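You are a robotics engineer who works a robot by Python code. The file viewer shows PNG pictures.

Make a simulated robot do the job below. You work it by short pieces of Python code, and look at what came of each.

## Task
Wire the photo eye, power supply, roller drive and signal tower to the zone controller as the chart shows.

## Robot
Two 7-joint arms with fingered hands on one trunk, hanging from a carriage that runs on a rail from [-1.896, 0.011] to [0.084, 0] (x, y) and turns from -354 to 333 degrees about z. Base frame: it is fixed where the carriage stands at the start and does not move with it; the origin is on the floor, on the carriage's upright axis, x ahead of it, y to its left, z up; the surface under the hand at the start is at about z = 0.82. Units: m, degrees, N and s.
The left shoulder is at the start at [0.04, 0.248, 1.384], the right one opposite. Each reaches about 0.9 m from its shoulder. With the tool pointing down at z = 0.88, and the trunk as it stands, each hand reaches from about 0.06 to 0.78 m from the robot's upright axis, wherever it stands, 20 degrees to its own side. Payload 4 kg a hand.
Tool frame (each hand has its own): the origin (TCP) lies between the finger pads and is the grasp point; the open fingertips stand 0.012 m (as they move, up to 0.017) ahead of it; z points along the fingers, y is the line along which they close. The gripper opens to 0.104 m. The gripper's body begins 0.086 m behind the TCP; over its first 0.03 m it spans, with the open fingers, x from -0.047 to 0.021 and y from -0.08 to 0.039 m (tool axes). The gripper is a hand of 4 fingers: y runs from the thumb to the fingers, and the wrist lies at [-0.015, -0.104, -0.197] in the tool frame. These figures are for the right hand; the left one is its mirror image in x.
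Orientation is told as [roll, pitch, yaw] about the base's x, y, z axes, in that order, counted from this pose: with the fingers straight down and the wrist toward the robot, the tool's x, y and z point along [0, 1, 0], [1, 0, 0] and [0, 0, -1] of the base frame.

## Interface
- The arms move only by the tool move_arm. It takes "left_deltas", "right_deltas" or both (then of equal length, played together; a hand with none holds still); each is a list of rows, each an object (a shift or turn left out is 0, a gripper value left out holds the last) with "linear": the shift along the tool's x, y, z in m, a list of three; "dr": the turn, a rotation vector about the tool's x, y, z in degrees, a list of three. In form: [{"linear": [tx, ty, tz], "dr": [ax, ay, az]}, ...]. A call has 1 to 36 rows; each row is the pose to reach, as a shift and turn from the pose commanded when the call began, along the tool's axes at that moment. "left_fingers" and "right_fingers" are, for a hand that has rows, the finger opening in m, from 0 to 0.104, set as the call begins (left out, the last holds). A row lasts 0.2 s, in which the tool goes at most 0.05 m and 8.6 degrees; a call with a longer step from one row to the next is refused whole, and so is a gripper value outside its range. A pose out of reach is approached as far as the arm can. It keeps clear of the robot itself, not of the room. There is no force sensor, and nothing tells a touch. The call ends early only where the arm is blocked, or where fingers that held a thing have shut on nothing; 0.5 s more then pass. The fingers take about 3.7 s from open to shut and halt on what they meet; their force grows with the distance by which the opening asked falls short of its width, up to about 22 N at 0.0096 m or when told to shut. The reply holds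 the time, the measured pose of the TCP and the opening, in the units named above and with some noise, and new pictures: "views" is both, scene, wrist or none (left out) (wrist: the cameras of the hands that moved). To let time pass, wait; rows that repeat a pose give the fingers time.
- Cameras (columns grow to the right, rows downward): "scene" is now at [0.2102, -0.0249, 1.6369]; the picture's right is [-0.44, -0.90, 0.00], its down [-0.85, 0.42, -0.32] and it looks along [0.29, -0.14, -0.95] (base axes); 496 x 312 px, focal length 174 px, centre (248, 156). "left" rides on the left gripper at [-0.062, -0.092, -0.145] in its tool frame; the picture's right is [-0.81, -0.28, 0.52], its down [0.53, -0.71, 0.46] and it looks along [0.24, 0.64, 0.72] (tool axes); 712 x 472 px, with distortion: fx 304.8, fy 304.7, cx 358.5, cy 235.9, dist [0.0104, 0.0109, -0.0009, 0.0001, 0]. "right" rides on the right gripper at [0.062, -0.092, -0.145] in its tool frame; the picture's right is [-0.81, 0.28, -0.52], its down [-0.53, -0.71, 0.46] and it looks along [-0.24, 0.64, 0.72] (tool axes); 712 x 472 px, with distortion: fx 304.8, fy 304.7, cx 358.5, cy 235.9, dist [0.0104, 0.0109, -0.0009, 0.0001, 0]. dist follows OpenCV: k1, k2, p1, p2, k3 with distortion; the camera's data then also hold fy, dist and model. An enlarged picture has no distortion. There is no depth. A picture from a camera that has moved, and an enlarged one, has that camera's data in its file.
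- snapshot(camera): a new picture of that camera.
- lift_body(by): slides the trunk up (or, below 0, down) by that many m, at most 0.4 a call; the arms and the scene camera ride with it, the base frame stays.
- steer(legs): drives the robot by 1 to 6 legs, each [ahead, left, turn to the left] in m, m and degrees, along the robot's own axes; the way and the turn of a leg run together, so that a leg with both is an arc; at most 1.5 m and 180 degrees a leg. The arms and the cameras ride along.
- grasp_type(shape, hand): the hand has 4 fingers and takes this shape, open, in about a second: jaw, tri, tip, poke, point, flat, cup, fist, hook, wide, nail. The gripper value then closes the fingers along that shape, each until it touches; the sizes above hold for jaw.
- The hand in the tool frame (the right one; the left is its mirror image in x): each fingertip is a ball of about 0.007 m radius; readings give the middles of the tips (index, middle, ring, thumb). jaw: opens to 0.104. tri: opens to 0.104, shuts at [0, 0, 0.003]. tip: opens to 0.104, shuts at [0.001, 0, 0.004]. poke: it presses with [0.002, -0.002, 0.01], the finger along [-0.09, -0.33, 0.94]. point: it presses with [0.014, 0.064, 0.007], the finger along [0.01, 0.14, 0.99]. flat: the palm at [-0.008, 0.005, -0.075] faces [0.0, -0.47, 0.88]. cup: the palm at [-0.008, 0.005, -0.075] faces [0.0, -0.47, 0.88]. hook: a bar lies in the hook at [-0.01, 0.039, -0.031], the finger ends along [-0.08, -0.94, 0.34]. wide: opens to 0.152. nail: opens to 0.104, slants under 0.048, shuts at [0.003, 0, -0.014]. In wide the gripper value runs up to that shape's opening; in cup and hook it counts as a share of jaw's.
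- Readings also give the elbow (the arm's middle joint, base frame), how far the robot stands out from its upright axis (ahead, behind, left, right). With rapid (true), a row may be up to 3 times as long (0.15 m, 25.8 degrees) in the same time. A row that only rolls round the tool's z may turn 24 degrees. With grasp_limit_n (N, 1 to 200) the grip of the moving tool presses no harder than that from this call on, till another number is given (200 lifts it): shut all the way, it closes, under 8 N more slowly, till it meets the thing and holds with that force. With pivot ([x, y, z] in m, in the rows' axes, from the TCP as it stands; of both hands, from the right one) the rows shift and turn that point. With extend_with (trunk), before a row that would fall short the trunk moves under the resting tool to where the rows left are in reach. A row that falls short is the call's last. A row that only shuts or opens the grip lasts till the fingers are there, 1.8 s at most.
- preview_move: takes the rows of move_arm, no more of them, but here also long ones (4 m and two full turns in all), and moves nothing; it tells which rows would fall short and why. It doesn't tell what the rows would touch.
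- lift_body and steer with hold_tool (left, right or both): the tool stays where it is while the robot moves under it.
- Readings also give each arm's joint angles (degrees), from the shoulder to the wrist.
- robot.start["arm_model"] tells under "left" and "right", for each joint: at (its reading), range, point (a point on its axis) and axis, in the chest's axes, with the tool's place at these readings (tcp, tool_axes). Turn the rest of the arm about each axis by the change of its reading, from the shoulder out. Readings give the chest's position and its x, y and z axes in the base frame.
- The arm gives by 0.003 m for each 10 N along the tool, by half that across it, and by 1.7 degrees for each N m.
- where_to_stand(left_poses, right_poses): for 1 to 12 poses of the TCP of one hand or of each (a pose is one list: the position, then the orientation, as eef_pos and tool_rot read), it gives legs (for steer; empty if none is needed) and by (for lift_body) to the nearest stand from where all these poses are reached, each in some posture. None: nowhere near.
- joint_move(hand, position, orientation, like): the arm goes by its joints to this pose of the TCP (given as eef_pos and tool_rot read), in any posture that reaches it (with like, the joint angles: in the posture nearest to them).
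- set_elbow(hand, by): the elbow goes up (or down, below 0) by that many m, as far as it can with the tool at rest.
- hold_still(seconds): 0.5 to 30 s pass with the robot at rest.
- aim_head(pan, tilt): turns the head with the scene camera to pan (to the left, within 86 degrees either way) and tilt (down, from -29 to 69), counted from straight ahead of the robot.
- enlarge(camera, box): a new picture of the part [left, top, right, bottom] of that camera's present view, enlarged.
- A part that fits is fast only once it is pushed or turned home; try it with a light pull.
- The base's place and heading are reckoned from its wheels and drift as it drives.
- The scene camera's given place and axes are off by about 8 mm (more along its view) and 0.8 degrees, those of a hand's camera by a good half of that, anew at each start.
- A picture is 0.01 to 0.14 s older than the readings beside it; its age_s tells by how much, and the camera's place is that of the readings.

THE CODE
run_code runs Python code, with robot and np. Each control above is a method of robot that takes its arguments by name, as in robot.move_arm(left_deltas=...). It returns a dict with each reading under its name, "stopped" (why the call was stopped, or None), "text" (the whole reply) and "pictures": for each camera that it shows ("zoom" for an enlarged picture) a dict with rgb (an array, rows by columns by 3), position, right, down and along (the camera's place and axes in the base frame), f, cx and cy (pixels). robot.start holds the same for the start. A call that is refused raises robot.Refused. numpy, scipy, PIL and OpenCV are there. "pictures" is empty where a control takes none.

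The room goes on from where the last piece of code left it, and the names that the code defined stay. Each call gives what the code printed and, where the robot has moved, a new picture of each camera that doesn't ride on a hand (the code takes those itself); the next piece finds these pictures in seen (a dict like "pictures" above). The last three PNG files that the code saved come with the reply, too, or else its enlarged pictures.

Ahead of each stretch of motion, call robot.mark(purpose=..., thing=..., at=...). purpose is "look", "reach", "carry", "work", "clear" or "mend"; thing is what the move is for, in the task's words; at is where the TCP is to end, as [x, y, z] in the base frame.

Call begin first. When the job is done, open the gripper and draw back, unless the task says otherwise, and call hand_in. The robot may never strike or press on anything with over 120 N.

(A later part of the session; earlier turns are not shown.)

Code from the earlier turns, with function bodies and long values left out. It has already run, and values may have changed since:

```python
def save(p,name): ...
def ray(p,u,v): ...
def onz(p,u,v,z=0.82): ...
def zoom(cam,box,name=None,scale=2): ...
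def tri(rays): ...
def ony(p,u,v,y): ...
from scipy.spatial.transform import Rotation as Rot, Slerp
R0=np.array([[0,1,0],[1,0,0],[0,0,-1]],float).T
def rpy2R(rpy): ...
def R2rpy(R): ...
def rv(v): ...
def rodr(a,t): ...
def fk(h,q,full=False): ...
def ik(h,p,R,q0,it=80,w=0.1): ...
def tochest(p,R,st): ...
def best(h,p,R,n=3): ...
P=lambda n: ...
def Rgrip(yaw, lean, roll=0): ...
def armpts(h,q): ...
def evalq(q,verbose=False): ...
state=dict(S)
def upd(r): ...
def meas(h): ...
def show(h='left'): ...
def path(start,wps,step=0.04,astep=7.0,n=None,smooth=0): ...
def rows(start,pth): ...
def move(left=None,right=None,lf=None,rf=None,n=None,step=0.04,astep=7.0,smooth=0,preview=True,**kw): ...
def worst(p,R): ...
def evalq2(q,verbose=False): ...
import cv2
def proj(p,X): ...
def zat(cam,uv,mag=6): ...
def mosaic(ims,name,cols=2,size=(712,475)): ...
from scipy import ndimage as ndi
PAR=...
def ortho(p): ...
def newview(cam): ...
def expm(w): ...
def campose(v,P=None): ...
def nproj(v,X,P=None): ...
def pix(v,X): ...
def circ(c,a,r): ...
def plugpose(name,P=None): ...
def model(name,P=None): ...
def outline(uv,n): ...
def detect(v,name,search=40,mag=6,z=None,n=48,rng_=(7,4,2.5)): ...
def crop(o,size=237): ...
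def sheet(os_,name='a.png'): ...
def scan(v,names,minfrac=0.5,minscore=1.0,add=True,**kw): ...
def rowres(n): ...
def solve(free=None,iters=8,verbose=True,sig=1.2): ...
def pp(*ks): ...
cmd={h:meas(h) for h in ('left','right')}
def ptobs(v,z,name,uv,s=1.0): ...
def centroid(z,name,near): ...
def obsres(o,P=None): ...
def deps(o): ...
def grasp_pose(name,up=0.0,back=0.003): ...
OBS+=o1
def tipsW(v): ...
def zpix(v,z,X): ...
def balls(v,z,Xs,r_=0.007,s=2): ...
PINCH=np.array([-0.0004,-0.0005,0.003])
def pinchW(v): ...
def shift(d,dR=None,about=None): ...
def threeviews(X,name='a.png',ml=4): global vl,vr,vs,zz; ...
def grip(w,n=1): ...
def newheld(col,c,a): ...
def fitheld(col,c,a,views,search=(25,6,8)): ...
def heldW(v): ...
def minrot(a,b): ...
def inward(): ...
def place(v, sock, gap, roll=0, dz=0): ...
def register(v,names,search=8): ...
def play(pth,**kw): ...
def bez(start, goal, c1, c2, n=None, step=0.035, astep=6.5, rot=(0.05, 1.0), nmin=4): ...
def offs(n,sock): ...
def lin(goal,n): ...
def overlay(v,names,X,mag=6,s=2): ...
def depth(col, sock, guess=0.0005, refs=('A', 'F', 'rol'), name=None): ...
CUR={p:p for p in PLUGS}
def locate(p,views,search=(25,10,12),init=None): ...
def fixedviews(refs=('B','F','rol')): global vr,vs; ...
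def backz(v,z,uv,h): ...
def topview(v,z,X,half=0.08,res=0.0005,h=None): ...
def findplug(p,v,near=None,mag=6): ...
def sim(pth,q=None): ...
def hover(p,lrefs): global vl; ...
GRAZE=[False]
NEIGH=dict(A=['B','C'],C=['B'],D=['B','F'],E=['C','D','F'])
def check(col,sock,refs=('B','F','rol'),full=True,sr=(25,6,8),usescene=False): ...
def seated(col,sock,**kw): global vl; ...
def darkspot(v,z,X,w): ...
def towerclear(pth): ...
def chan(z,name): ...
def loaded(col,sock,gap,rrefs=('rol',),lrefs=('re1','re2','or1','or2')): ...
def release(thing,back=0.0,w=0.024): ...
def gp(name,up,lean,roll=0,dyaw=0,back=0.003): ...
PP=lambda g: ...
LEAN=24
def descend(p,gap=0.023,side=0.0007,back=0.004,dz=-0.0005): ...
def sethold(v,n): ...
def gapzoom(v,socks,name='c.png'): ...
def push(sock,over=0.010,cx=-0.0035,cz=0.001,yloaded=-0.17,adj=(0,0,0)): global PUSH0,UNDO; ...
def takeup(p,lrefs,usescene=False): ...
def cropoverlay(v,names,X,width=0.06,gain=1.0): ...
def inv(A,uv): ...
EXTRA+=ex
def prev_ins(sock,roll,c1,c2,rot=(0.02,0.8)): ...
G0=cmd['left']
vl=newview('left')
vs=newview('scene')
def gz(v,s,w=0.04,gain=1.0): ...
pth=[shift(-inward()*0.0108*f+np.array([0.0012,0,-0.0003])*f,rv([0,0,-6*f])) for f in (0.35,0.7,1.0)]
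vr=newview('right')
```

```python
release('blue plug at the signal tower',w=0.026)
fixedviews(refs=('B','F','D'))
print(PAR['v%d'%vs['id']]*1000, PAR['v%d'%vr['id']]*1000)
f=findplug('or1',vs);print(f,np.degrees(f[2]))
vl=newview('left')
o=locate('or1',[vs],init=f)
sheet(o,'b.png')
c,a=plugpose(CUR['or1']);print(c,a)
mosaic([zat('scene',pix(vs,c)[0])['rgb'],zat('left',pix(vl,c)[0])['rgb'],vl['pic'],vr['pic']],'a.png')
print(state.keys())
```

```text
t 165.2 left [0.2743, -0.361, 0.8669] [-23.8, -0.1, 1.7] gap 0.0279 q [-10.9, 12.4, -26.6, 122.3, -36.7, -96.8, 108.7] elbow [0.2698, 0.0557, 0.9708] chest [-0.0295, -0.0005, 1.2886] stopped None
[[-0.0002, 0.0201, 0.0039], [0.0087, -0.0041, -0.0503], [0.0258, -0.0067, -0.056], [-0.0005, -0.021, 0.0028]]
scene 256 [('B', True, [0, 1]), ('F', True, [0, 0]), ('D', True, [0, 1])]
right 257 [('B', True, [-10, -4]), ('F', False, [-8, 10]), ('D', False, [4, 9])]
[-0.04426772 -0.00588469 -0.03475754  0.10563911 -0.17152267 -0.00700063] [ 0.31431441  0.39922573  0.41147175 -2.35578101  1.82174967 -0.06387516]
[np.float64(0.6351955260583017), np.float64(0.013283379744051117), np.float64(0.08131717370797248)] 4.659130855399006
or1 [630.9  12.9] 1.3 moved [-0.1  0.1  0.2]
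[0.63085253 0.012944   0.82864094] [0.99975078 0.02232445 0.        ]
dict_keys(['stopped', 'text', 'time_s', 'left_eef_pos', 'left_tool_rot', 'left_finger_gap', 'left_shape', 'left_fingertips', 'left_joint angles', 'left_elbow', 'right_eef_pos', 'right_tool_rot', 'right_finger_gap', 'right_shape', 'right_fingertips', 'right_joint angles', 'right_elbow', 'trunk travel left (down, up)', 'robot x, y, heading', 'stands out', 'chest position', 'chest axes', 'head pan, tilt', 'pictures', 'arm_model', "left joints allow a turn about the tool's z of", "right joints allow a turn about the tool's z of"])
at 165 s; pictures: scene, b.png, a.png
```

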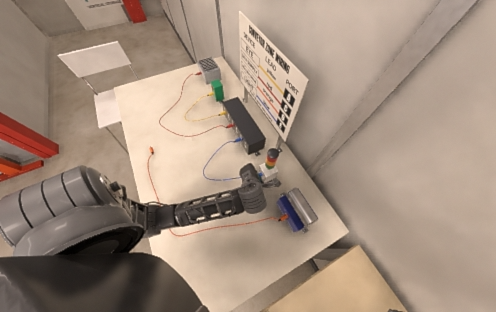

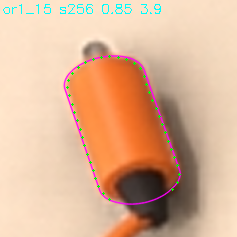

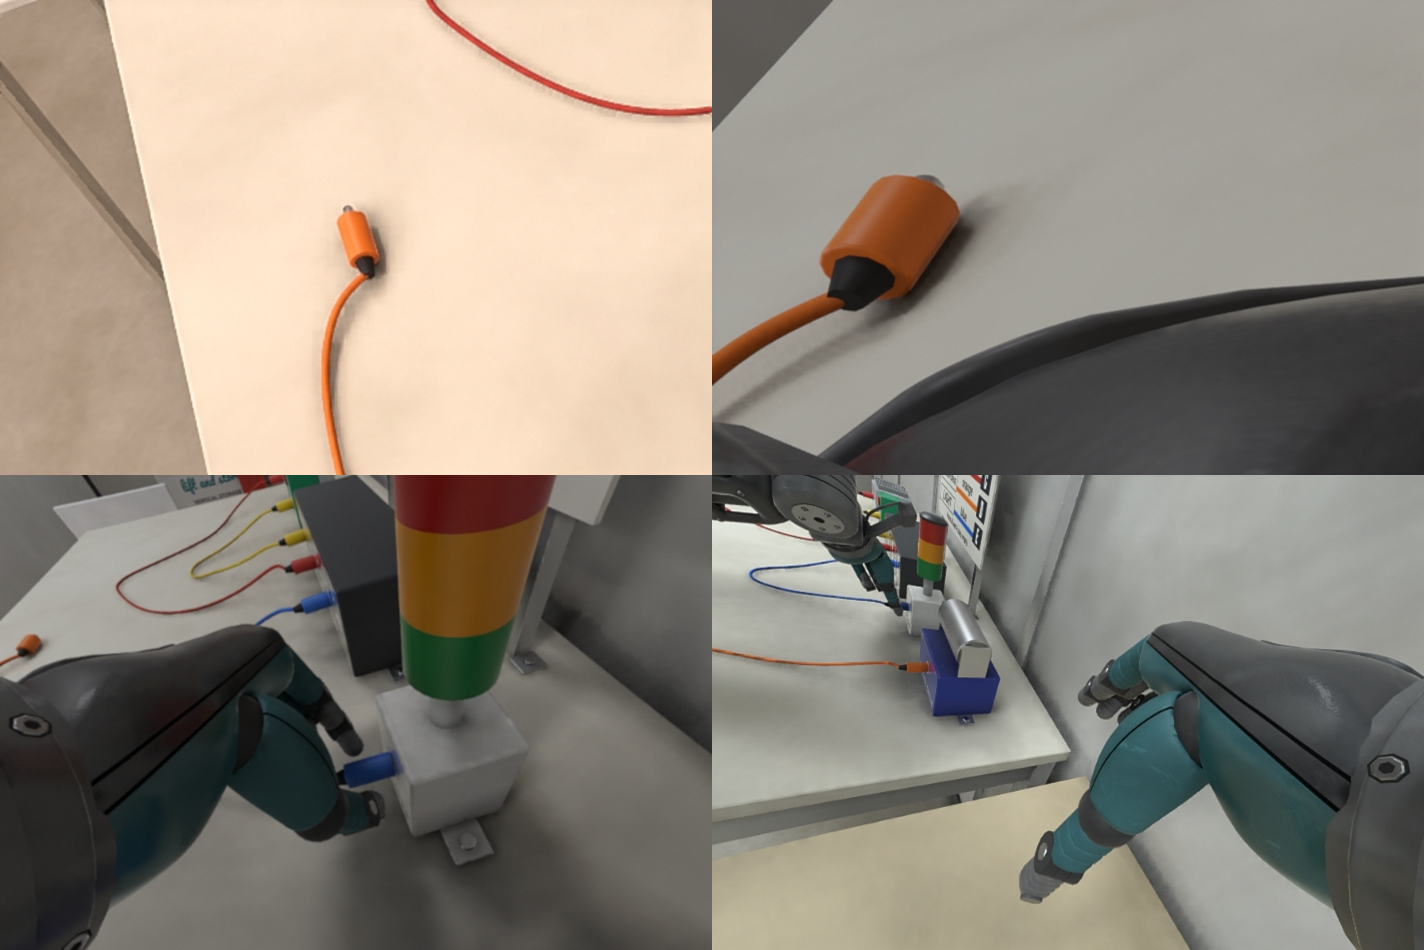

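```python
gH=grasp_pose(CUR['or1'],0.03);gG=grasp_pose(CUR['or1'],0.0)
pth=bez(cmd['left'],gH,[0,0.06,0.09],[-0.02,-0.02,0.06],rot=(0.15,0.97),astep=7.5,step=0.04)
print(len(pth));towerclear(pth);q=sim(pth);q=sim([gG],q)
print(robot.preview_move(left_deltas=rows(cmd['left'],pth+[gG]))['text'])
RD=Rgrip(0,LEAN);gD=(PAR['D']+[0,0.04,0]-RD@PINCH,RD)
p2=bez(gG,gD,[0,0,0.09],[0,0.10,0.07],astep=7.5);q=sim(p2,q)
print(robot.preview_move(left_deltas=rows(cmd['left'],pth[2::3]+[gG]+p2[1::2]+[gD]))['text'])
for p,R in pth: print(p.round(3),np.degrees(Rot.from_matrix(R@R0.T).as_euler('xyz')).round(0))
print(state['robot x, y, heading'])
```

```text
19
tower clearance 0.044
sim q [ -12.   -2.   53.  115.  -36. -102.  116.] err 0.0000 margin 0 elbow z 0.967
sim q [-11.  -3.  53. 111. -36. -98. 118.] err 0.0000 margin 17 elbow z 0.966
every row is in reach
left fingertips at the last pose, as now bent (base frame): [[0.626, 0.034, 0.83], [0.597, 0.009, 0.875], [0.58, 0.006, 0.875], [0.627, -0.007, 0.831]]
sim q [-12.   8.  17. 117. -14. -72.  74.] err 0.0000 margin 13 elbow z 0.965
every row is in reach
left fingertips at the last pose, as now bent (base frame): [[0.54, -0.343, 0.867], [0.516, -0.313, 0.912], [0.513, -0.296, 0.912], [0.499, -0.343, 0.868]]
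[ 0.274 -0.353  0.874] [-24.   0.   2.]
[ 0.28  -0.338  0.887] [-24.   0.   2.]
[ 0.296 -0.314  0.9  ] [-24.   0.   2.]
[ 0.316 -0.29   0.909] [-24.  -0.   4.]
[ 0.336 -0.266  0.914] [-24.   0.  11.]
[ 0.358 -0.243  0.918] [-24.   0.  17.]
[ 0.38 -0.22  0.92] [-24.   0.  24.]
[ 0.402 -0.197  0.921] [-24.   0.  30.]
[ 0.425 -0.175  0.921] [-24.  -0.  37.]
[ 0.448 -0.152  0.919] [-24.   0.  43.]
[ 0.471 -0.13   0.917] [-24.   0.  49.]
[ 0.494 -0.109  0.915] [-24.   0.  56.]
[ 0.517 -0.087  0.911] [-24.   0.  62.]
[ 0.54  -0.066  0.906] [-24.   0.  69.]
[ 0.563 -0.044  0.9  ] [-24.  -0.  75.]
[ 0.586 -0.024  0.892] [-24.   0.  82.]
[ 0.608 -0.003  0.881] [-24.   0.  88.]
[0.621 0.009 0.869] [-24.   0.  91.]
[0.626 0.013 0.861] [-24.   0.  91.]
[-0.0307, -0.0007, -77.5]
at 165 s; pictures: scene
```

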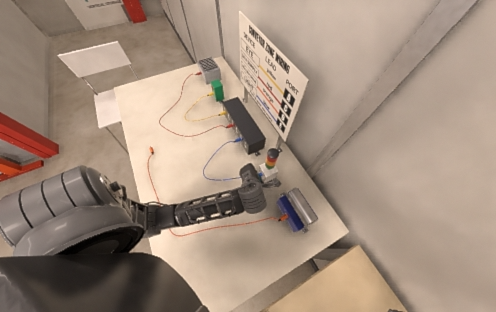

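```python
pth=bez(cmd['left'],gH,[-0.005,0.06,0.10],[-0.02,-0.02,0.05],rot=(0.12,0.97),astep=7.5,step=0.04)
towerclear(pth)
robot.mark(purpose='reach',thing='orange lead, free plug',at=gG[0].round(3).tolist())
play(pth)
vl=newview('left');fixedviews(refs=('B','F','D'))
o=register(vl,['B','D','F'],25);o2=locate('or1',[vl,vs]);sheet(o2+o,'b.png')
c,a=plugpose(CUR['or1']);print('pinch-plug in plug axes mm',(np.array([a,np.cross([0,0,1],a),[0,0,1]])@(pinchW(vl)-c)*1000).round(1),(PAR['v%d'%vl['id']]*1000).round(1))
mosaic([zat('left',pix(vl,c)[0],3)['rgb'],zat('scene',pix(vs,c)[0])['rgb'],vl['pic'],vr['pic']],'a.png')
```

```text
tower clearance 0.044
t 169.3 left [0.6253, 0.0136, 0.8647] [-23.9, -0.1, 91.3] gap 0.0276 q [-22.9, 8.1, 45.2, 115.2, -22.5, -109.5, 128.0] elbow [0.2669, 0.1306, 0.9861] chest [-0.0295, -0.0005, 1.289] stopped None
   err mm [-1.   0.3  3.5] deg [0.1  0.1  0.02] tips [-0.0002, 0.0201, 0.0039] [-0.0005, -0.021, 0.0028]
scene 260 [('B', True, [0, 1]), ('F', True, [0, 0]), ('D', True, [0, 0])]
right 261 [('B', True, [-10, -4]), ('F', True, [-10, -4]), ('D', True, [-10, -4])]
left 259 []
or1 [631.1  13.3] 1.0 moved [ 0.3  0.4 -0.2]
pinch-plug in plug axes mm [-4.9  1.7 31.6] [0. 0. 0. 0. 0. 0.]
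at 169 s; pictures: scene, b.png, a.png
```

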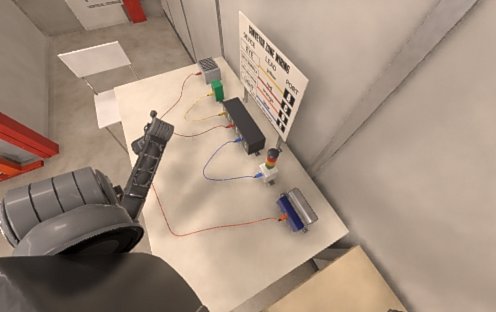

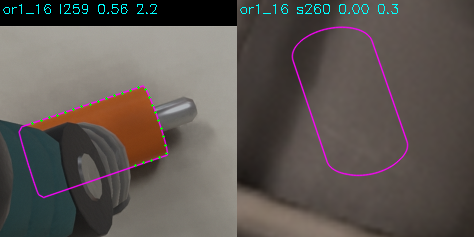

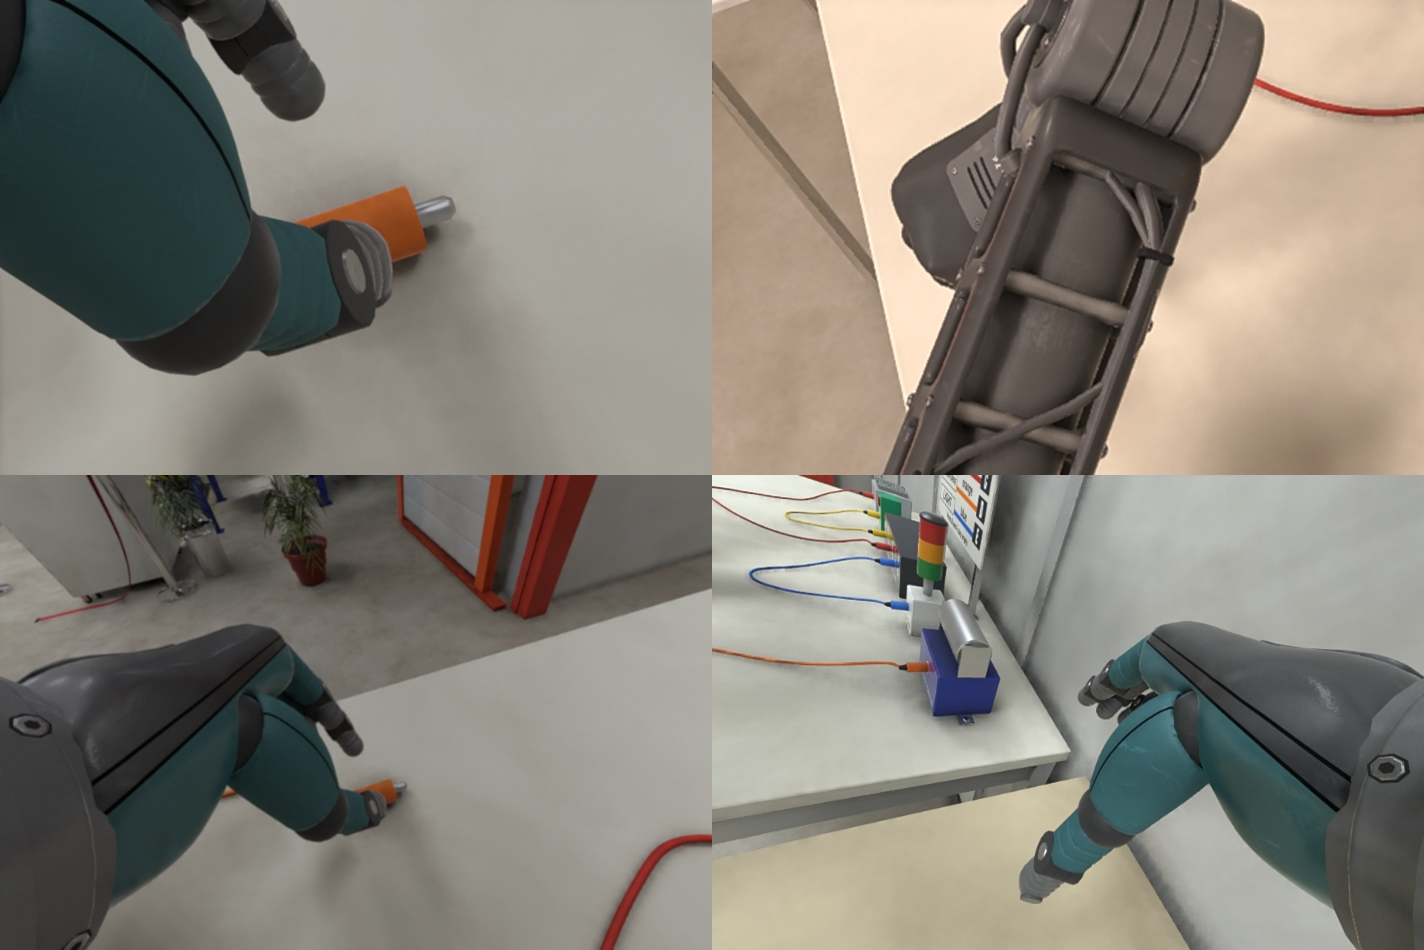

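```python
vh=vl
descend('or1',side=0.0005,dz=-0.0005)
vl=newview('left');o2=locate('or1',[vl]);sheet(o2,'b.png')
c,a=plugpose(CUR['or1']);print('pinch-plug in plug axes mm',(np.array([a,np.cross([0,0,1],a),[0,0,1]])@(pinchW(vl)-c)*1000).round(1))
mosaic([zat('left',pix(vl,c)[0],4)['rgb'],vl['pic']],'a.png')
```

```text
descend [  0.9  -1.1 -32.1]
t 170.5 left [0.626, 0.0114, 0.8339] [-24.0, -0.1, 91.3] gap 0.0196 q [-22.2, 6.7, 44.0, 110.9, -23.6, -105.1, 130.3] elbow [0.2573, 0.1245, 0.9864] chest [-0.0299, 0.0012, 1.2903] stopped None
   err mm [-1.2 -0.8  4.8] deg [0.1  0.   0.26] tips [0.0005, 0.0184, 0.0041] [-0.0001, -0.0189, 0.0026]
or1 [629.9  13.4] 0.9 moved [-1.2  0.1 -0.1]
pinch-plug in plug axes mm [-4.6 -0.7  1.1]
at 171 s; pictures: scene, b.png, a.png
```

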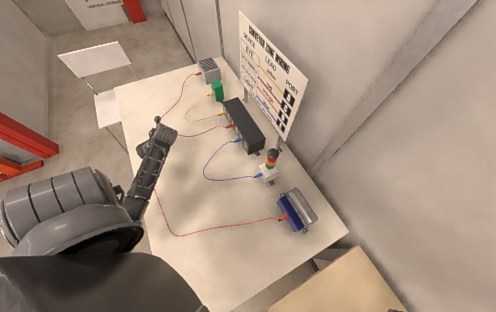

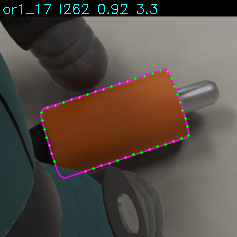

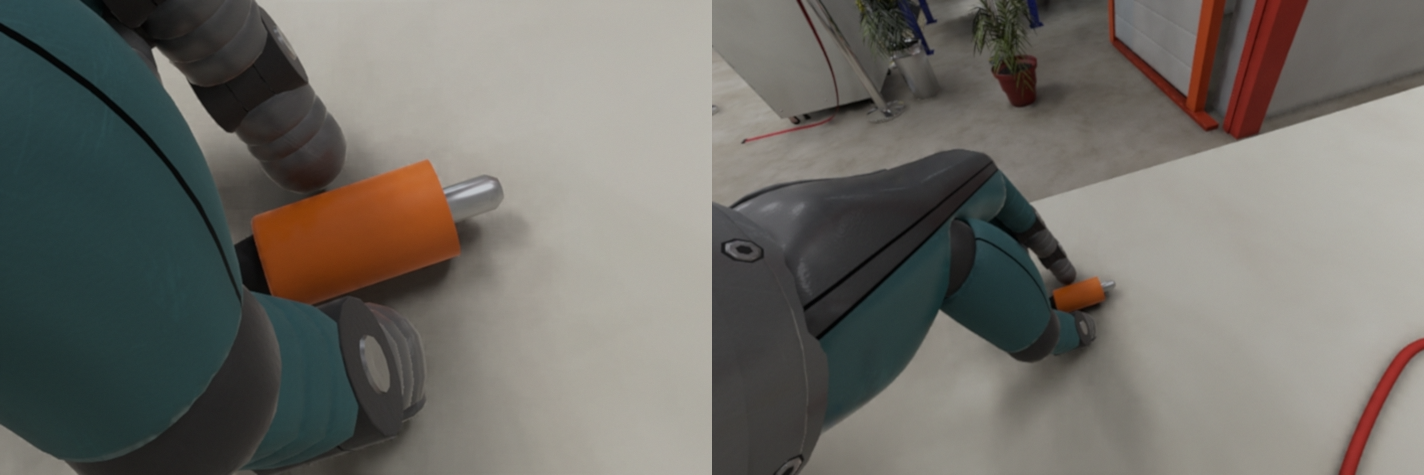

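```python
grip(0.0)
c,a=plugpose(CUR['or1']);vl=newview('left')
n,out=fitheld('or',c,a,[vl])
print('free');sethold(vl,n)
EXTRA.append(([n],lambda P:np.array([(P[n][2]-c[2]-0.001)/0.001,P[n][4]/0.01])));solve(free=[n],verbose=False);EXTRA.pop()
print((PAR[n][:3]*1000).round(1),np.degrees(PAR[n][3:]).round(1))
sheet(out,'b.png');sethold(vl,n);OBS[:]=[o for o in OBS if o['v']<vl['id']]
mosaic([zat('left',pix(vl,c)[0],4)['rgb'],vl['pic']],'a.png')
```

```text
t 171.9 left [0.626, 0.0117, 0.8334] [-24.0, -0.1, 91.3] gap 0.0056 q [-22.2, 6.7, 44.0, 110.8, -23.6, -105.1, 130.4] elbow [0.2569, 0.1248, 0.9829] chest [-0.0299, 0.0011, 1.2901] stopped None
[[-0.0006, 0.0091, 0.0038], [0.0092, -0.0041, -0.0529], [0.0249, -0.0072, -0.0609], [-0.001, -0.0134, 0.0032]]
orH39 [630.7   9.8 830.3] [ 0.1 -0.1] +- [0.1 0.2 0.4] [0.6 1. ]
free
plug from pinch mm: ahead 4.5 side -3.4 below -0.8 axis [-0.913 -0.026  0.408]
[630.7   9.9 830.2] [ 0. -0.]
plug from pinch mm: ahead 4.6 side -3.4 below -0.7 axis [-0.913 -0.027  0.407]
at 172 s; pictures: scene, b.png, a.png
```

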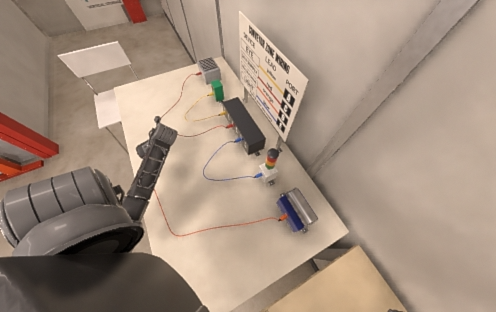

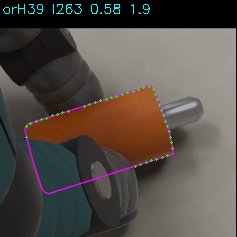

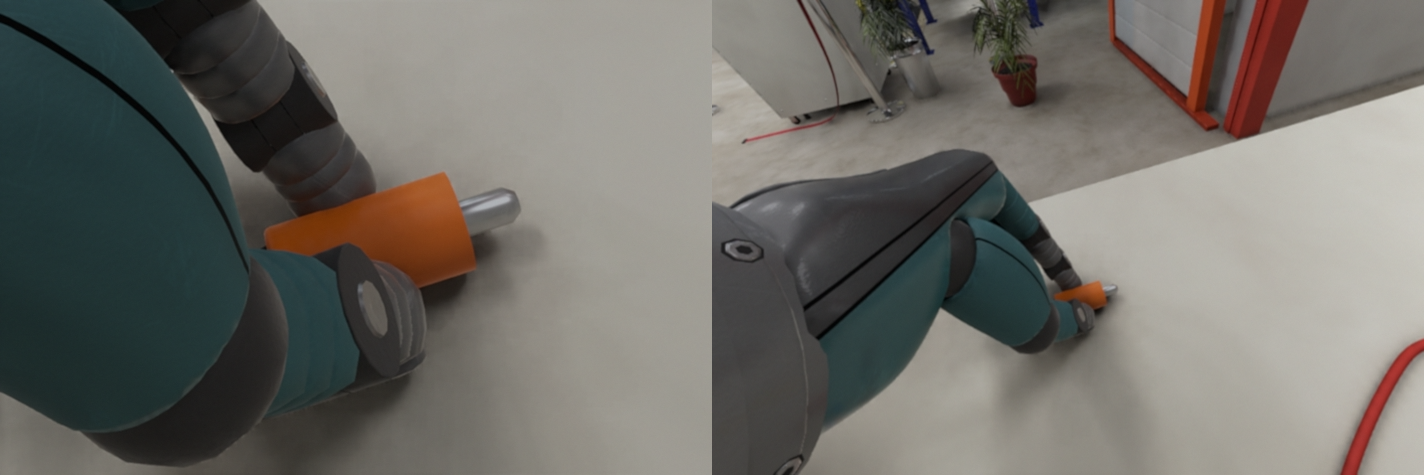

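```python
THING='orange lead into port D'
g=place(vl,'D',0.021);g=(g[0]+[-0.001,0,0],g[1])
pth=bez(cmd['left'],g,[0,0,0.09],[0,0.11,0.05],rot=(0.08,0.88),astep=7.5)
print(len(pth));sim(pth)
robot.mark(purpose='carry',thing=THING,at=place(vl,'D',0.0003)[0].round(3).tolist())
play(pth)
check('or','D',refs=('B','F'))
```

```text
19
sim q [-13.  15.  14. 115. -12. -73.  81.] err 0.0000 margin 8 elbow z 0.980
t 176.2 left [0.5244, -0.3428, 0.8669] [-23.8, 0.0, 1.0] gap 0.007 q [-15.9, 27.4, 7.8, 115.5, -6.8, -75.7, 93.5] elbow [0.3645, 0.0916, 1.0067] chest [-0.03, 0.0013, 1.2905] stopped None
   err mm [-0.6  0.8  1.6] deg [0.23 0.   0.36] tips [-0.001, 0.0101, 0.0042] [-0.0008, -0.0145, 0.0037]
left 264 [('D', True, [-14, 8]), ('B', True, [-14, 6])]
scene 265 [('B', True, [0, 1]), ('F', True, [0, 0])]
right 266 [('B', False, [3, 6]), ('F', np.False_, [-8, 10])]
orH40 [ 524.6 -349.1  862.6] [-88.3   0.9] +- [0.2 0.1 0.4] [0.5 0.9]
plug from pinch mm: ahead 4.9 side -1.9 below 1.1 axis [-0.921  0.012  0.39 ]
pin tip off-axis mm x 5.85 z -3.37; face gap 20.32; yaw 2.1 pitch 0.9
pinch [ 526.3 -344.1  863.6] lag [1.8 1.  0.9]
at 176 s; pictures: scene, a.png, b.png
```

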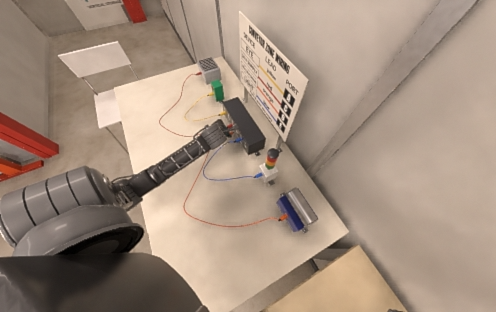

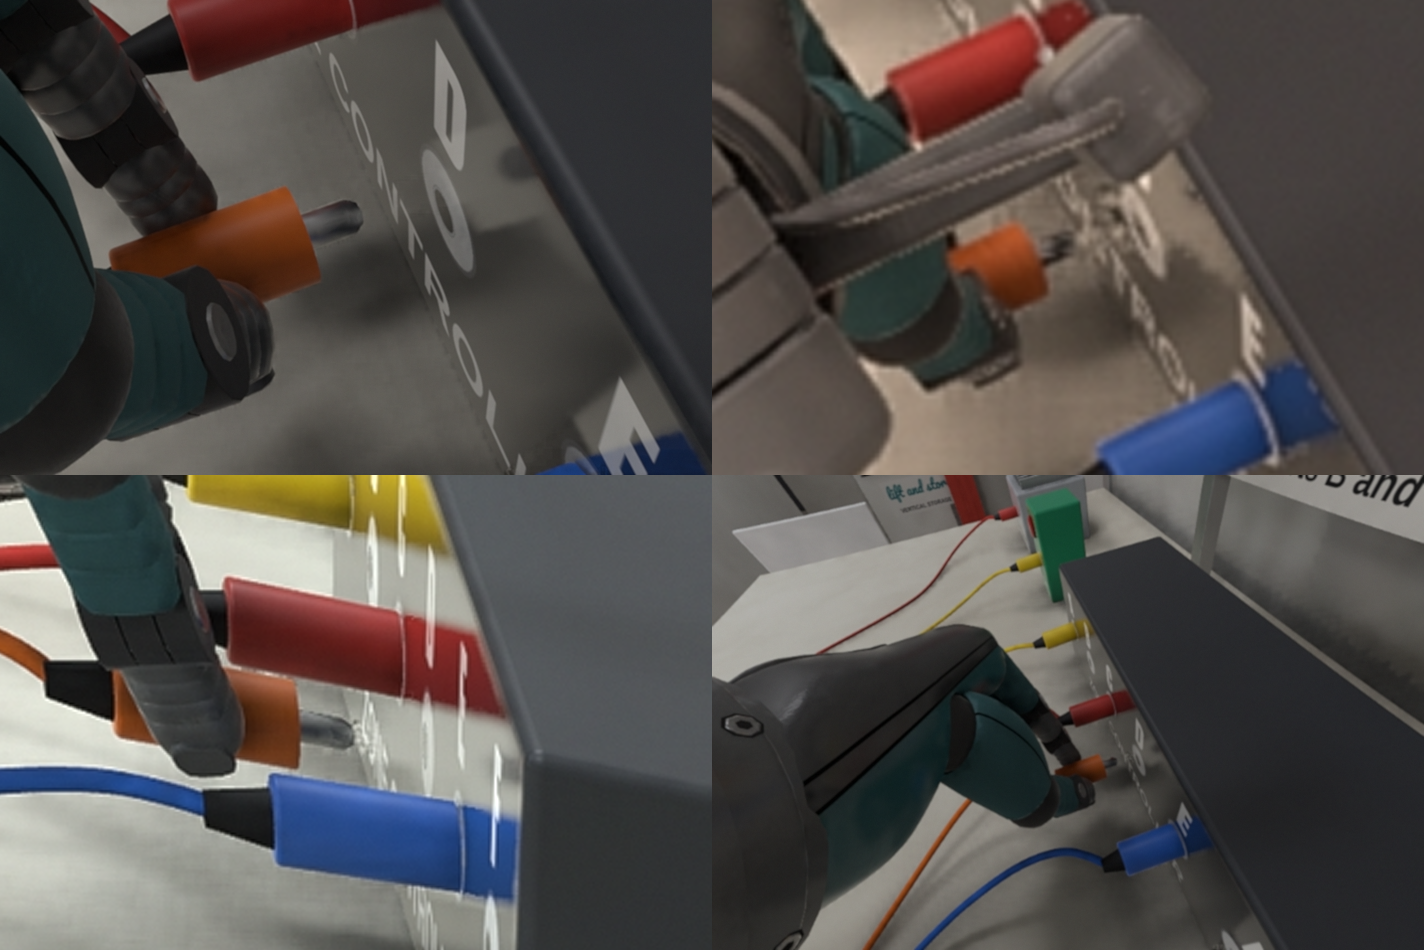

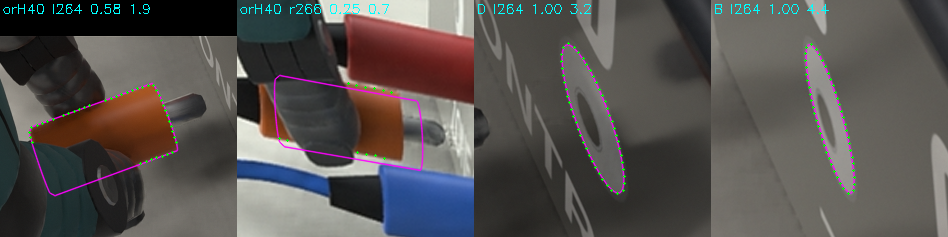

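```python
RINIT=PAR['v261'].copy();print(RINIT*1000)
def regR(v,refs):
    PAR['v%d'%v['id']]=RINIT.copy()
    return register(v,list(refs),5)
def check2(col,sock,refs=('B','F'),sr=(25,6,8),usescene=False):
    threeviews(PAR[sock]+[0,0.015,0])
    GRAZE[0]=True;o1=register(vl,[sock]+NEIGH.get(sock,[]),22);GRAZE[0]=False
    o2=register(vs,list(refs),4);o3=regR(vr,refs)
    n,out=fitheld(col,*heldW(vl),[vl,vs,vr] if usescene else [vl,vr],sr)
    solve(free=[n,'v%d'%vl['id']],verbose=False)
    sethold(vl,n);offs(n,sock);sheet(out+o1+o3,'b.png')
    lag=pinchW(vl)-cmd['left'][0]-cmd['left'][1]@PINCH
    print('pinch',(pinchW(vl)*1000).round(1),'lag',(lag*1000).round(1));OBS[:]=[o for o in OBS if o['v']<vl['id']];return n
check2('or','D',refs=('B','D','F'))
```

```text
[ 1.31544856  0.12850337  0.73329553 -0.57368649  2.5037018  -0.77808031]
left 267 [('D', True, [-14, 8]), ('B', True, [-14, 6])]
scene 268 [('B', True, [0, 1]), ('D', True, [0, 0]), ('F', True, [0, 0])]
right 269 [('B', True, [-1, 0]), ('D', True, [-1, 1]), ('F', True, [-2, 0])]
orH41 [ 524.4 -349.   862.9] [-88.2   0.6] +- [0.1 0.1 0.1] [0.4 0.6]
plug from pinch mm: ahead 4.8 side -1.9 below 0.9 axis [-0.918  0.013  0.395]
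pin tip off-axis mm x 5.68 z -3.18; face gap 20.42; yaw 2.2 pitch 0.6
pinch [ 526.2 -344.1  863.8] lag [1.7 1.1 1.1]
at 176 s; pictures: a.png, b.png
```

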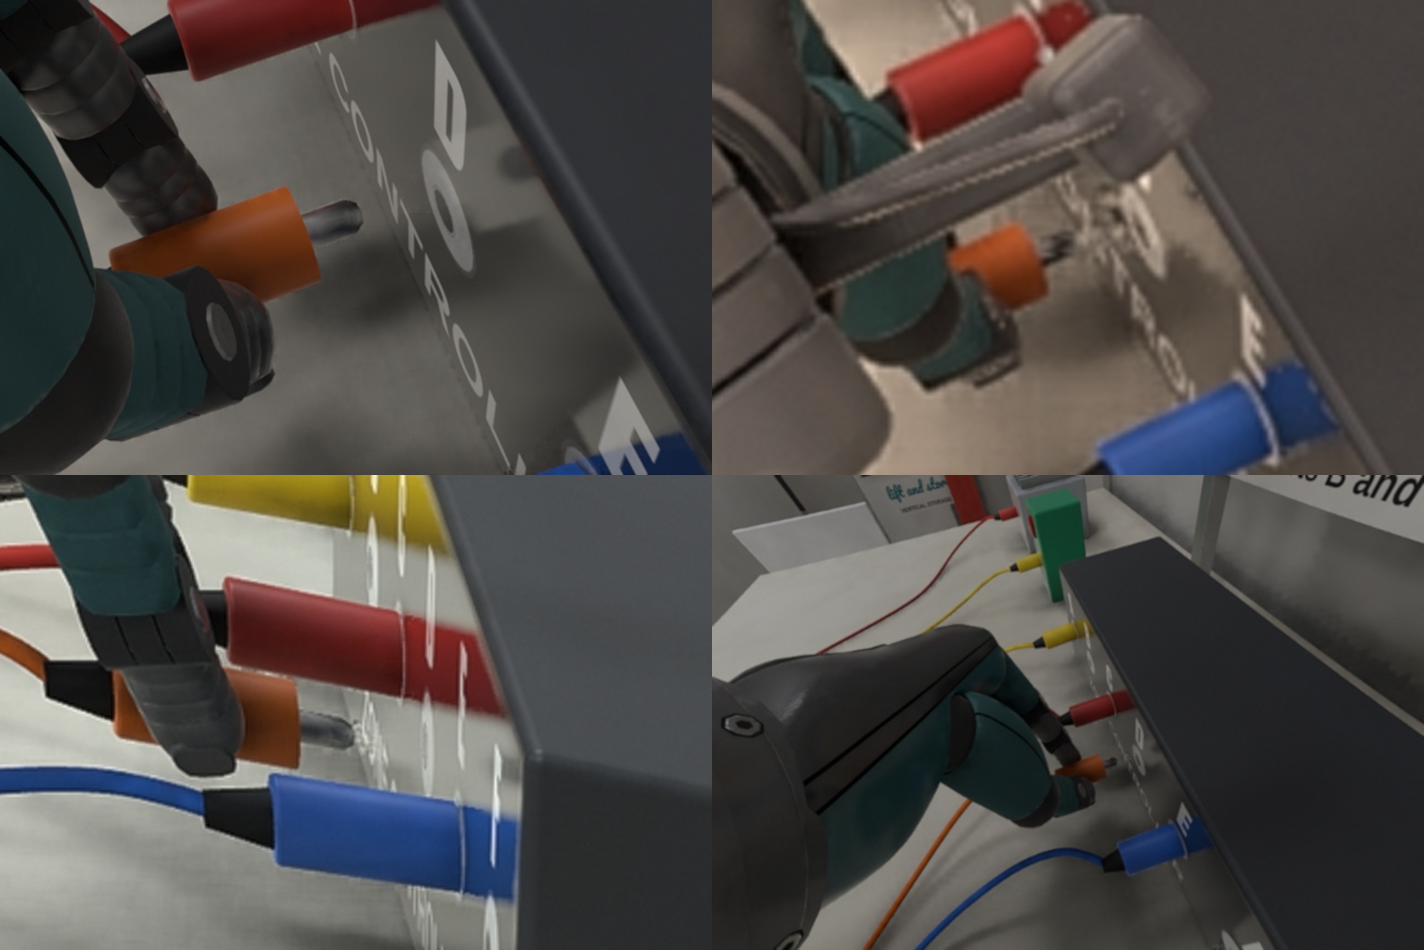

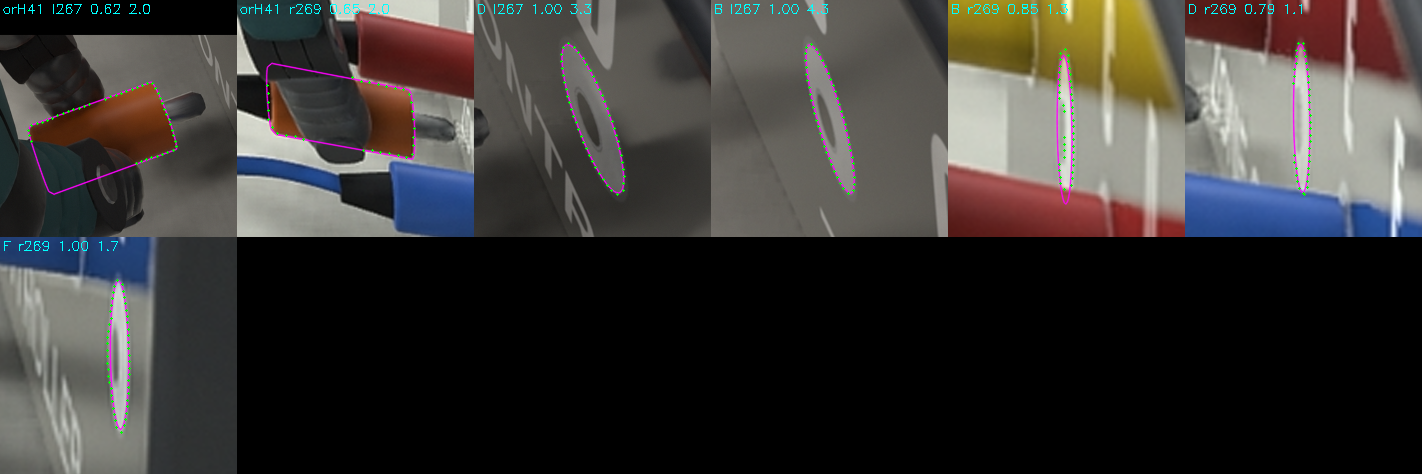

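```python
g=place(vl,'D',0.0112)
play(lin(g,3))
check2('or','D',refs=('B','D','F'))
```

```text
t 177.2 left [0.5208, -0.3524, 0.8705] [-23.7, -0.1, -1.3] gap 0.007 q [-14.8, 28.1, 7.0, 115.4, -5.6, -75.4, 91.7] elbow [0.3634, 0.0867, 1.0054] chest [-0.03, 0.0012, 1.2905] stopped None
   err mm [0.4 0.5 1.7] deg [-0.27 -0.11  0.22] tips [-0.001, 0.0101, 0.0042] [-0.0008, -0.0145, 0.0037]
left 270 [('D', True, [2, 6]), ('B', True, [-1, 3])]
scene 271 [('B', True, [0, 1]), ('D', False, [0, 1]), ('F', True, [0, 0])]
right 272 [('B', True, [-1, 0]), ('D', False, [-2, 0]), ('F', True, [-2, 0])]
orH42 [ 519.6 -358.2  867.2] [-90.2   0.1] +- [0.1 0.1 0.2] [0.4 0.6]
plug from pinch mm: ahead 4.7 side -2.2 below 0.5 axis [-0.917  0.02   0.399]
pin tip off-axis mm x 0.17 z 0.96; face gap 11.16; yaw 0.2 pitch 0.2
pinch [ 522.  -353.4  867.7] lag [2.1 1.  1.5]
at 177 s; pictures: scene, a.png, b.png
```

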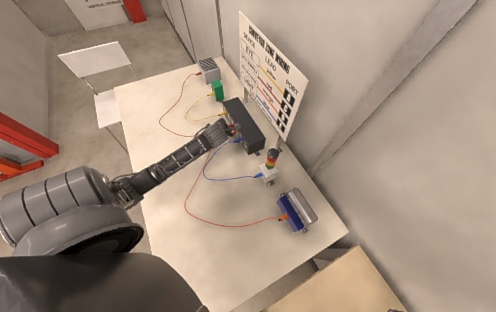

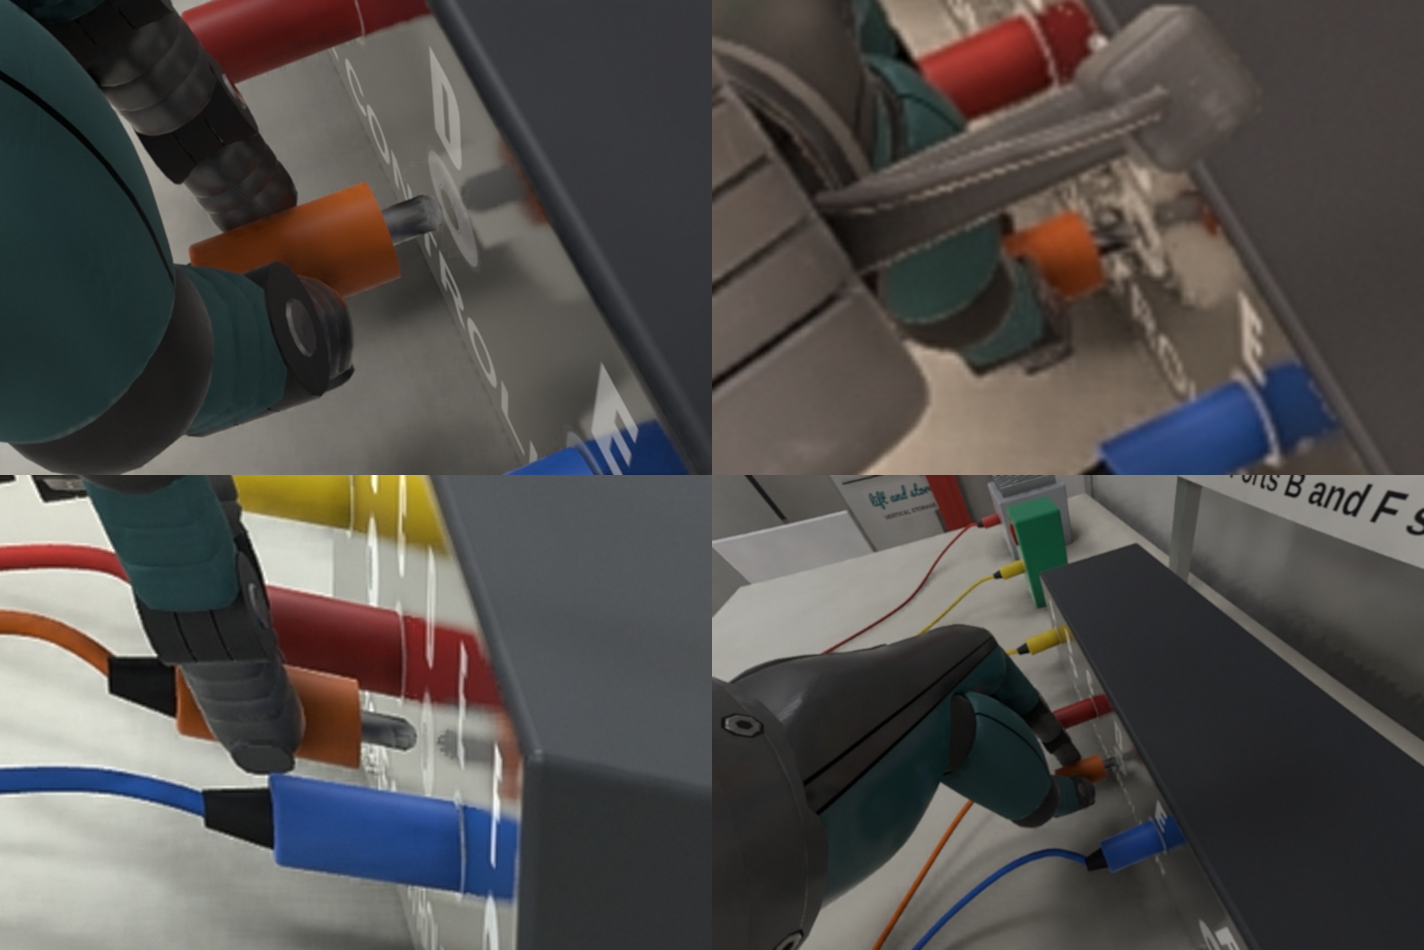

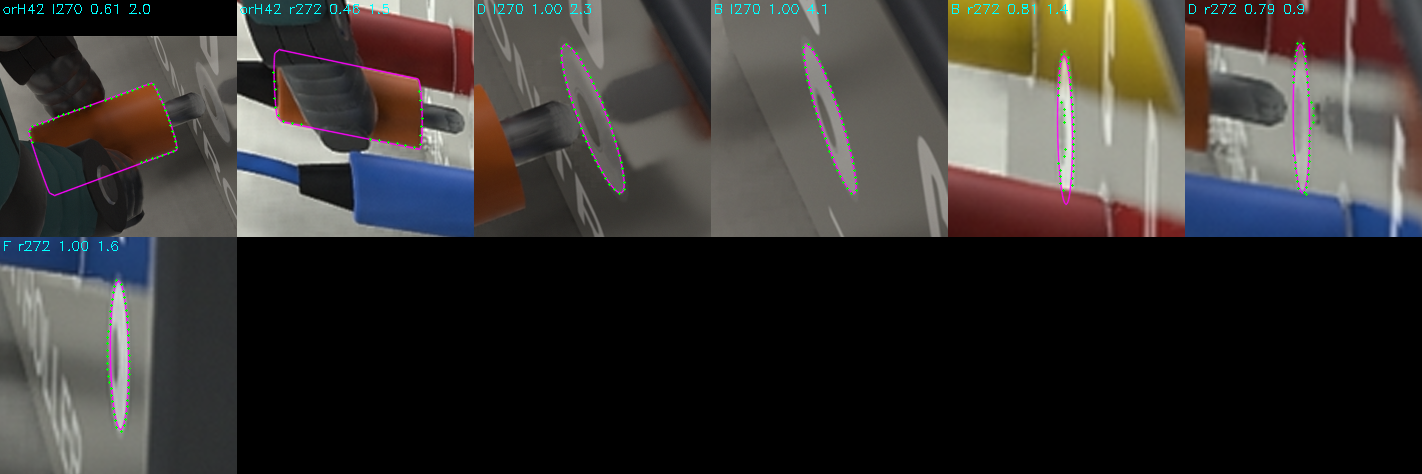

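```python
def depth(col,sock,guess=0.0005,refs=('B','F'),name=None):
    v=newview('right');regR(v,refs);nn=inward();c=PAR[sock]-nn*(0.014+guess)
    z=zat('right',pix(v,c)[0]);I=ndi.gaussian_filter(chan(z,col),0.7);gy,gx=np.gradient(I)
    gs=np.arange(-0.003,0.012,0.00005);sc=[]
    for g_ in gs:
        X=circ(PAR[sock]-nn*(0.028+g_),nn,0.0067);X=X[(X[:,0]>X[:,0].mean())&(abs(X[:,2]-X[:,2].mean())>0.003)]
        uv=zpix(v,z,X);d=zpix(v,z,X+nn*0.001)-uv;d/=np.linalg.norm(d,axis=1)[:,None]
        sc.append((ndi.map_coordinates(gx,uv.T[::-1],order=1)*d[:,0]+ndi.map_coordinates(gy,uv.T[::-1],order=1)*d[:,1]).mean())
    g_=gs[int(np.argmax(sc))];print('gap mm %.2f'%(g_*1000),'score %.1f'%max(sc))
    cc=zpix(v,z,c)[0];s=712/(0.075*z['f']/((c-campose(v)[0])@campose(v)[1][:,2]))
    im=cv2.warpAffine(np.asarray(z['rgb']).astype('uint8'),np.array([[s,0,356-s*cc[0]],[0,s,237-s*cc[1]]]),(712,475),flags=cv2.INTER_CUBIC)
    OBS[:]=[o for o in OBS if o['v']!=v['id']]
    return g_,im
push('D',over=0.012,cx=-0.0033,cz=-0.0005,yloaded=-0.15,adj=(0,0,-0.0004))
seated('or','D',refs=('B','F'))
```

```text
t 179.3 left [0.5178, -0.3655, 0.8697] [-22.6, -0.2, 8.5] gap 0.0044 q [-7.2, 24.2, 2.9, 111.3, -13.3, -84.0, 97.6] elbow [0.3499, 0.0492, 0.9922] chest [-0.0296, 0.0035, 1.2887] stopped None
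   err mm [ 1.2 10.5  2.7] deg [ 0.68 -0.12  0.45] tips [-0.0014, 0.0108, 0.0054] [0.0048, -0.0096, 0.002]
right 273 [('B', np.False_, [-4, 5]), ('F', np.False_, [-1, -5])]
gap mm -0.55 score 18.0
lag [ 3.1 11.6  1.7] pinch-socket [ 0.1 17.3 -0.2]
at 179 s; pictures: scene, a.png
```

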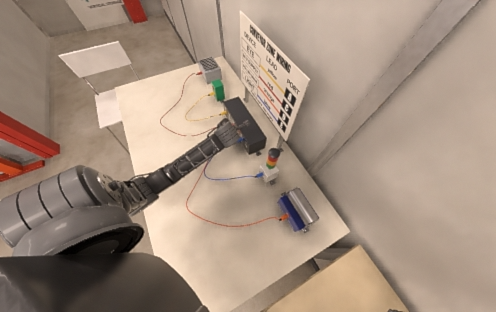

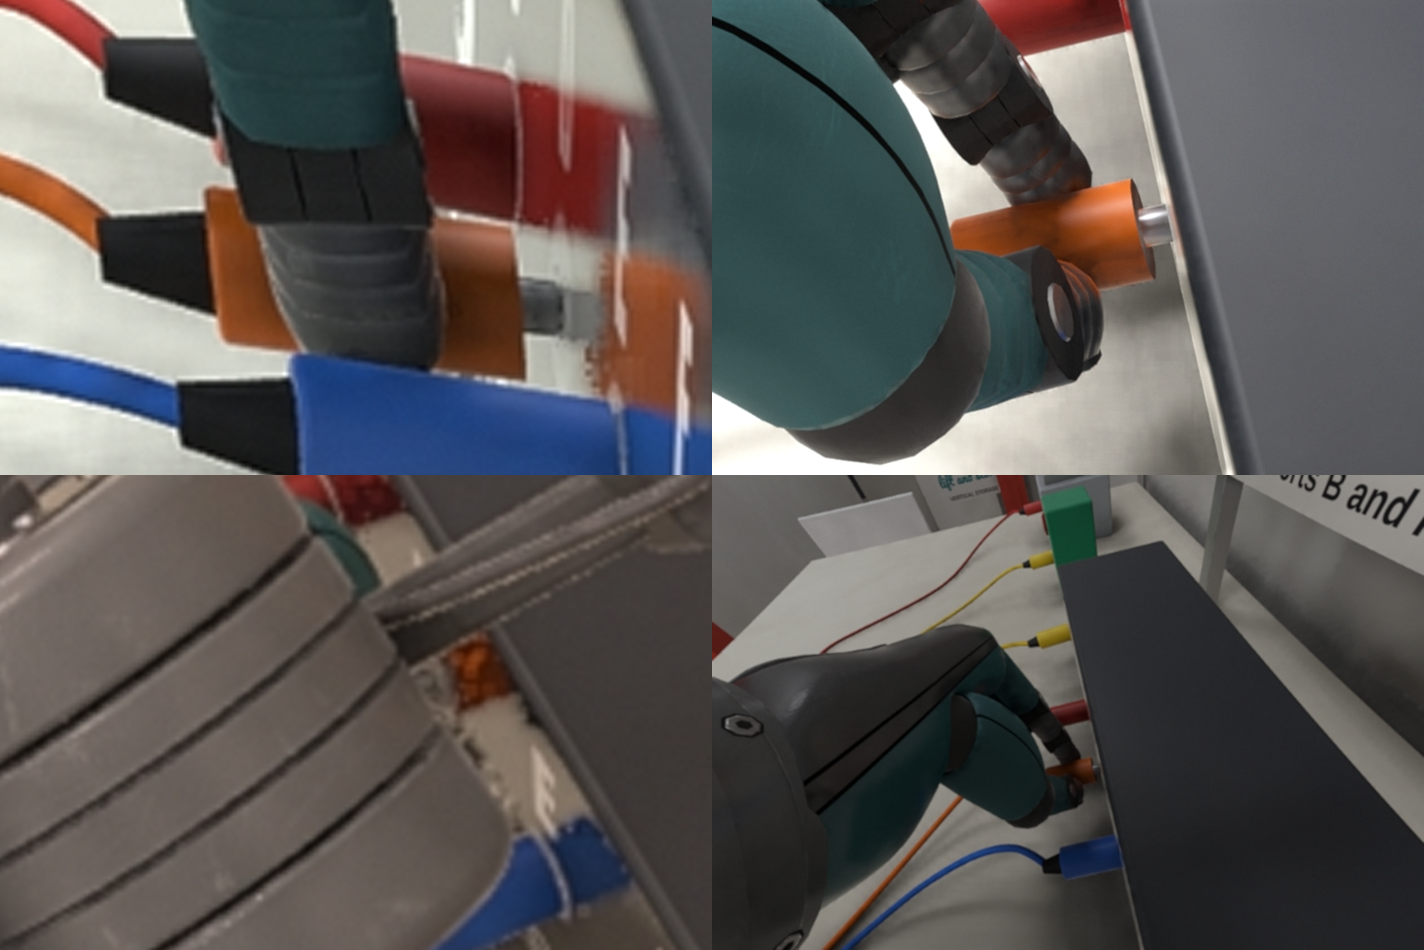

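```python
vl=newview('left');vr=newview('right')
PAR['v%d'%vr['id']]=RINIT.copy()
o3=register(vr,['F'],16)
if not o3[0]['used']: print('fail')
o3+=register(vr,['B'],3)
nn=inward()
# left view: free plug fit, then direction
n,out=fitheld('or',PAR['D']-nn*(0.014+0.0043),nn,[vl],(40,6,8));offs(n,'D');sethold(vl,n)
n2,out2=fitheld('or',PAR['D']-nn*(0.014+0.0043),nn,[vr],(40,6,4));offs(n2,'D')
sheet(out+out2+o3,'b.png')
OBS[:]=[o for o in OBS if o['v']<vl['id']]
def gz(v,s,w=0.04,gain=1.0,off=0.004):
    X=PAR[s]+[0,off,0];z=zat(v['cam'],pix(v,X)[0]);cc=zpix(v,z,X)[0];k=712/(w*z['f']/((X-campose(v)[0])@campose(v)[1][:,2]))
    return np.clip(cv2.warpAffine(np.asarray(z['rgb']).astype('uint8'),np.array([[k,0,356-k*cc[0]],[0,k,237-k*cc[1]]]),(712,475),flags=cv2.INTER_CUBIC).astype(float)*gain,0,255)
mosaic([gz(vl,'D',0.06,1.6,0.01),gz(vr,'D',0.06,1,0.015)],'a.png')
```

```text
right 277 [('F', True, [12, 9])]
right 277 [('B', True, [-1, -2])]
orH43 [ 518.7 -365.   865.5] [-89.    0.7] +- [0.3 0.3 0.6] [1.2 2.1]
pin tip off-axis mm x -0.25 z -0.50; face gap 4.37; yaw 1.4 pitch 0.7
plug from pinch mm: ahead -1.1 side -0.6 below 0.6 axis [-0.92  -0.134  0.369]
orH44 [ 518.9 -365.1  864.5] [-90.    3.9] +- [3.6 0.4 1.3] [1.4 0.7]
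pin tip off-axis mm x -0.45 z -0.19; face gap 4.28; yaw 0.4 pitch 3.9
at 179 s; pictures: b.png, a.png
```

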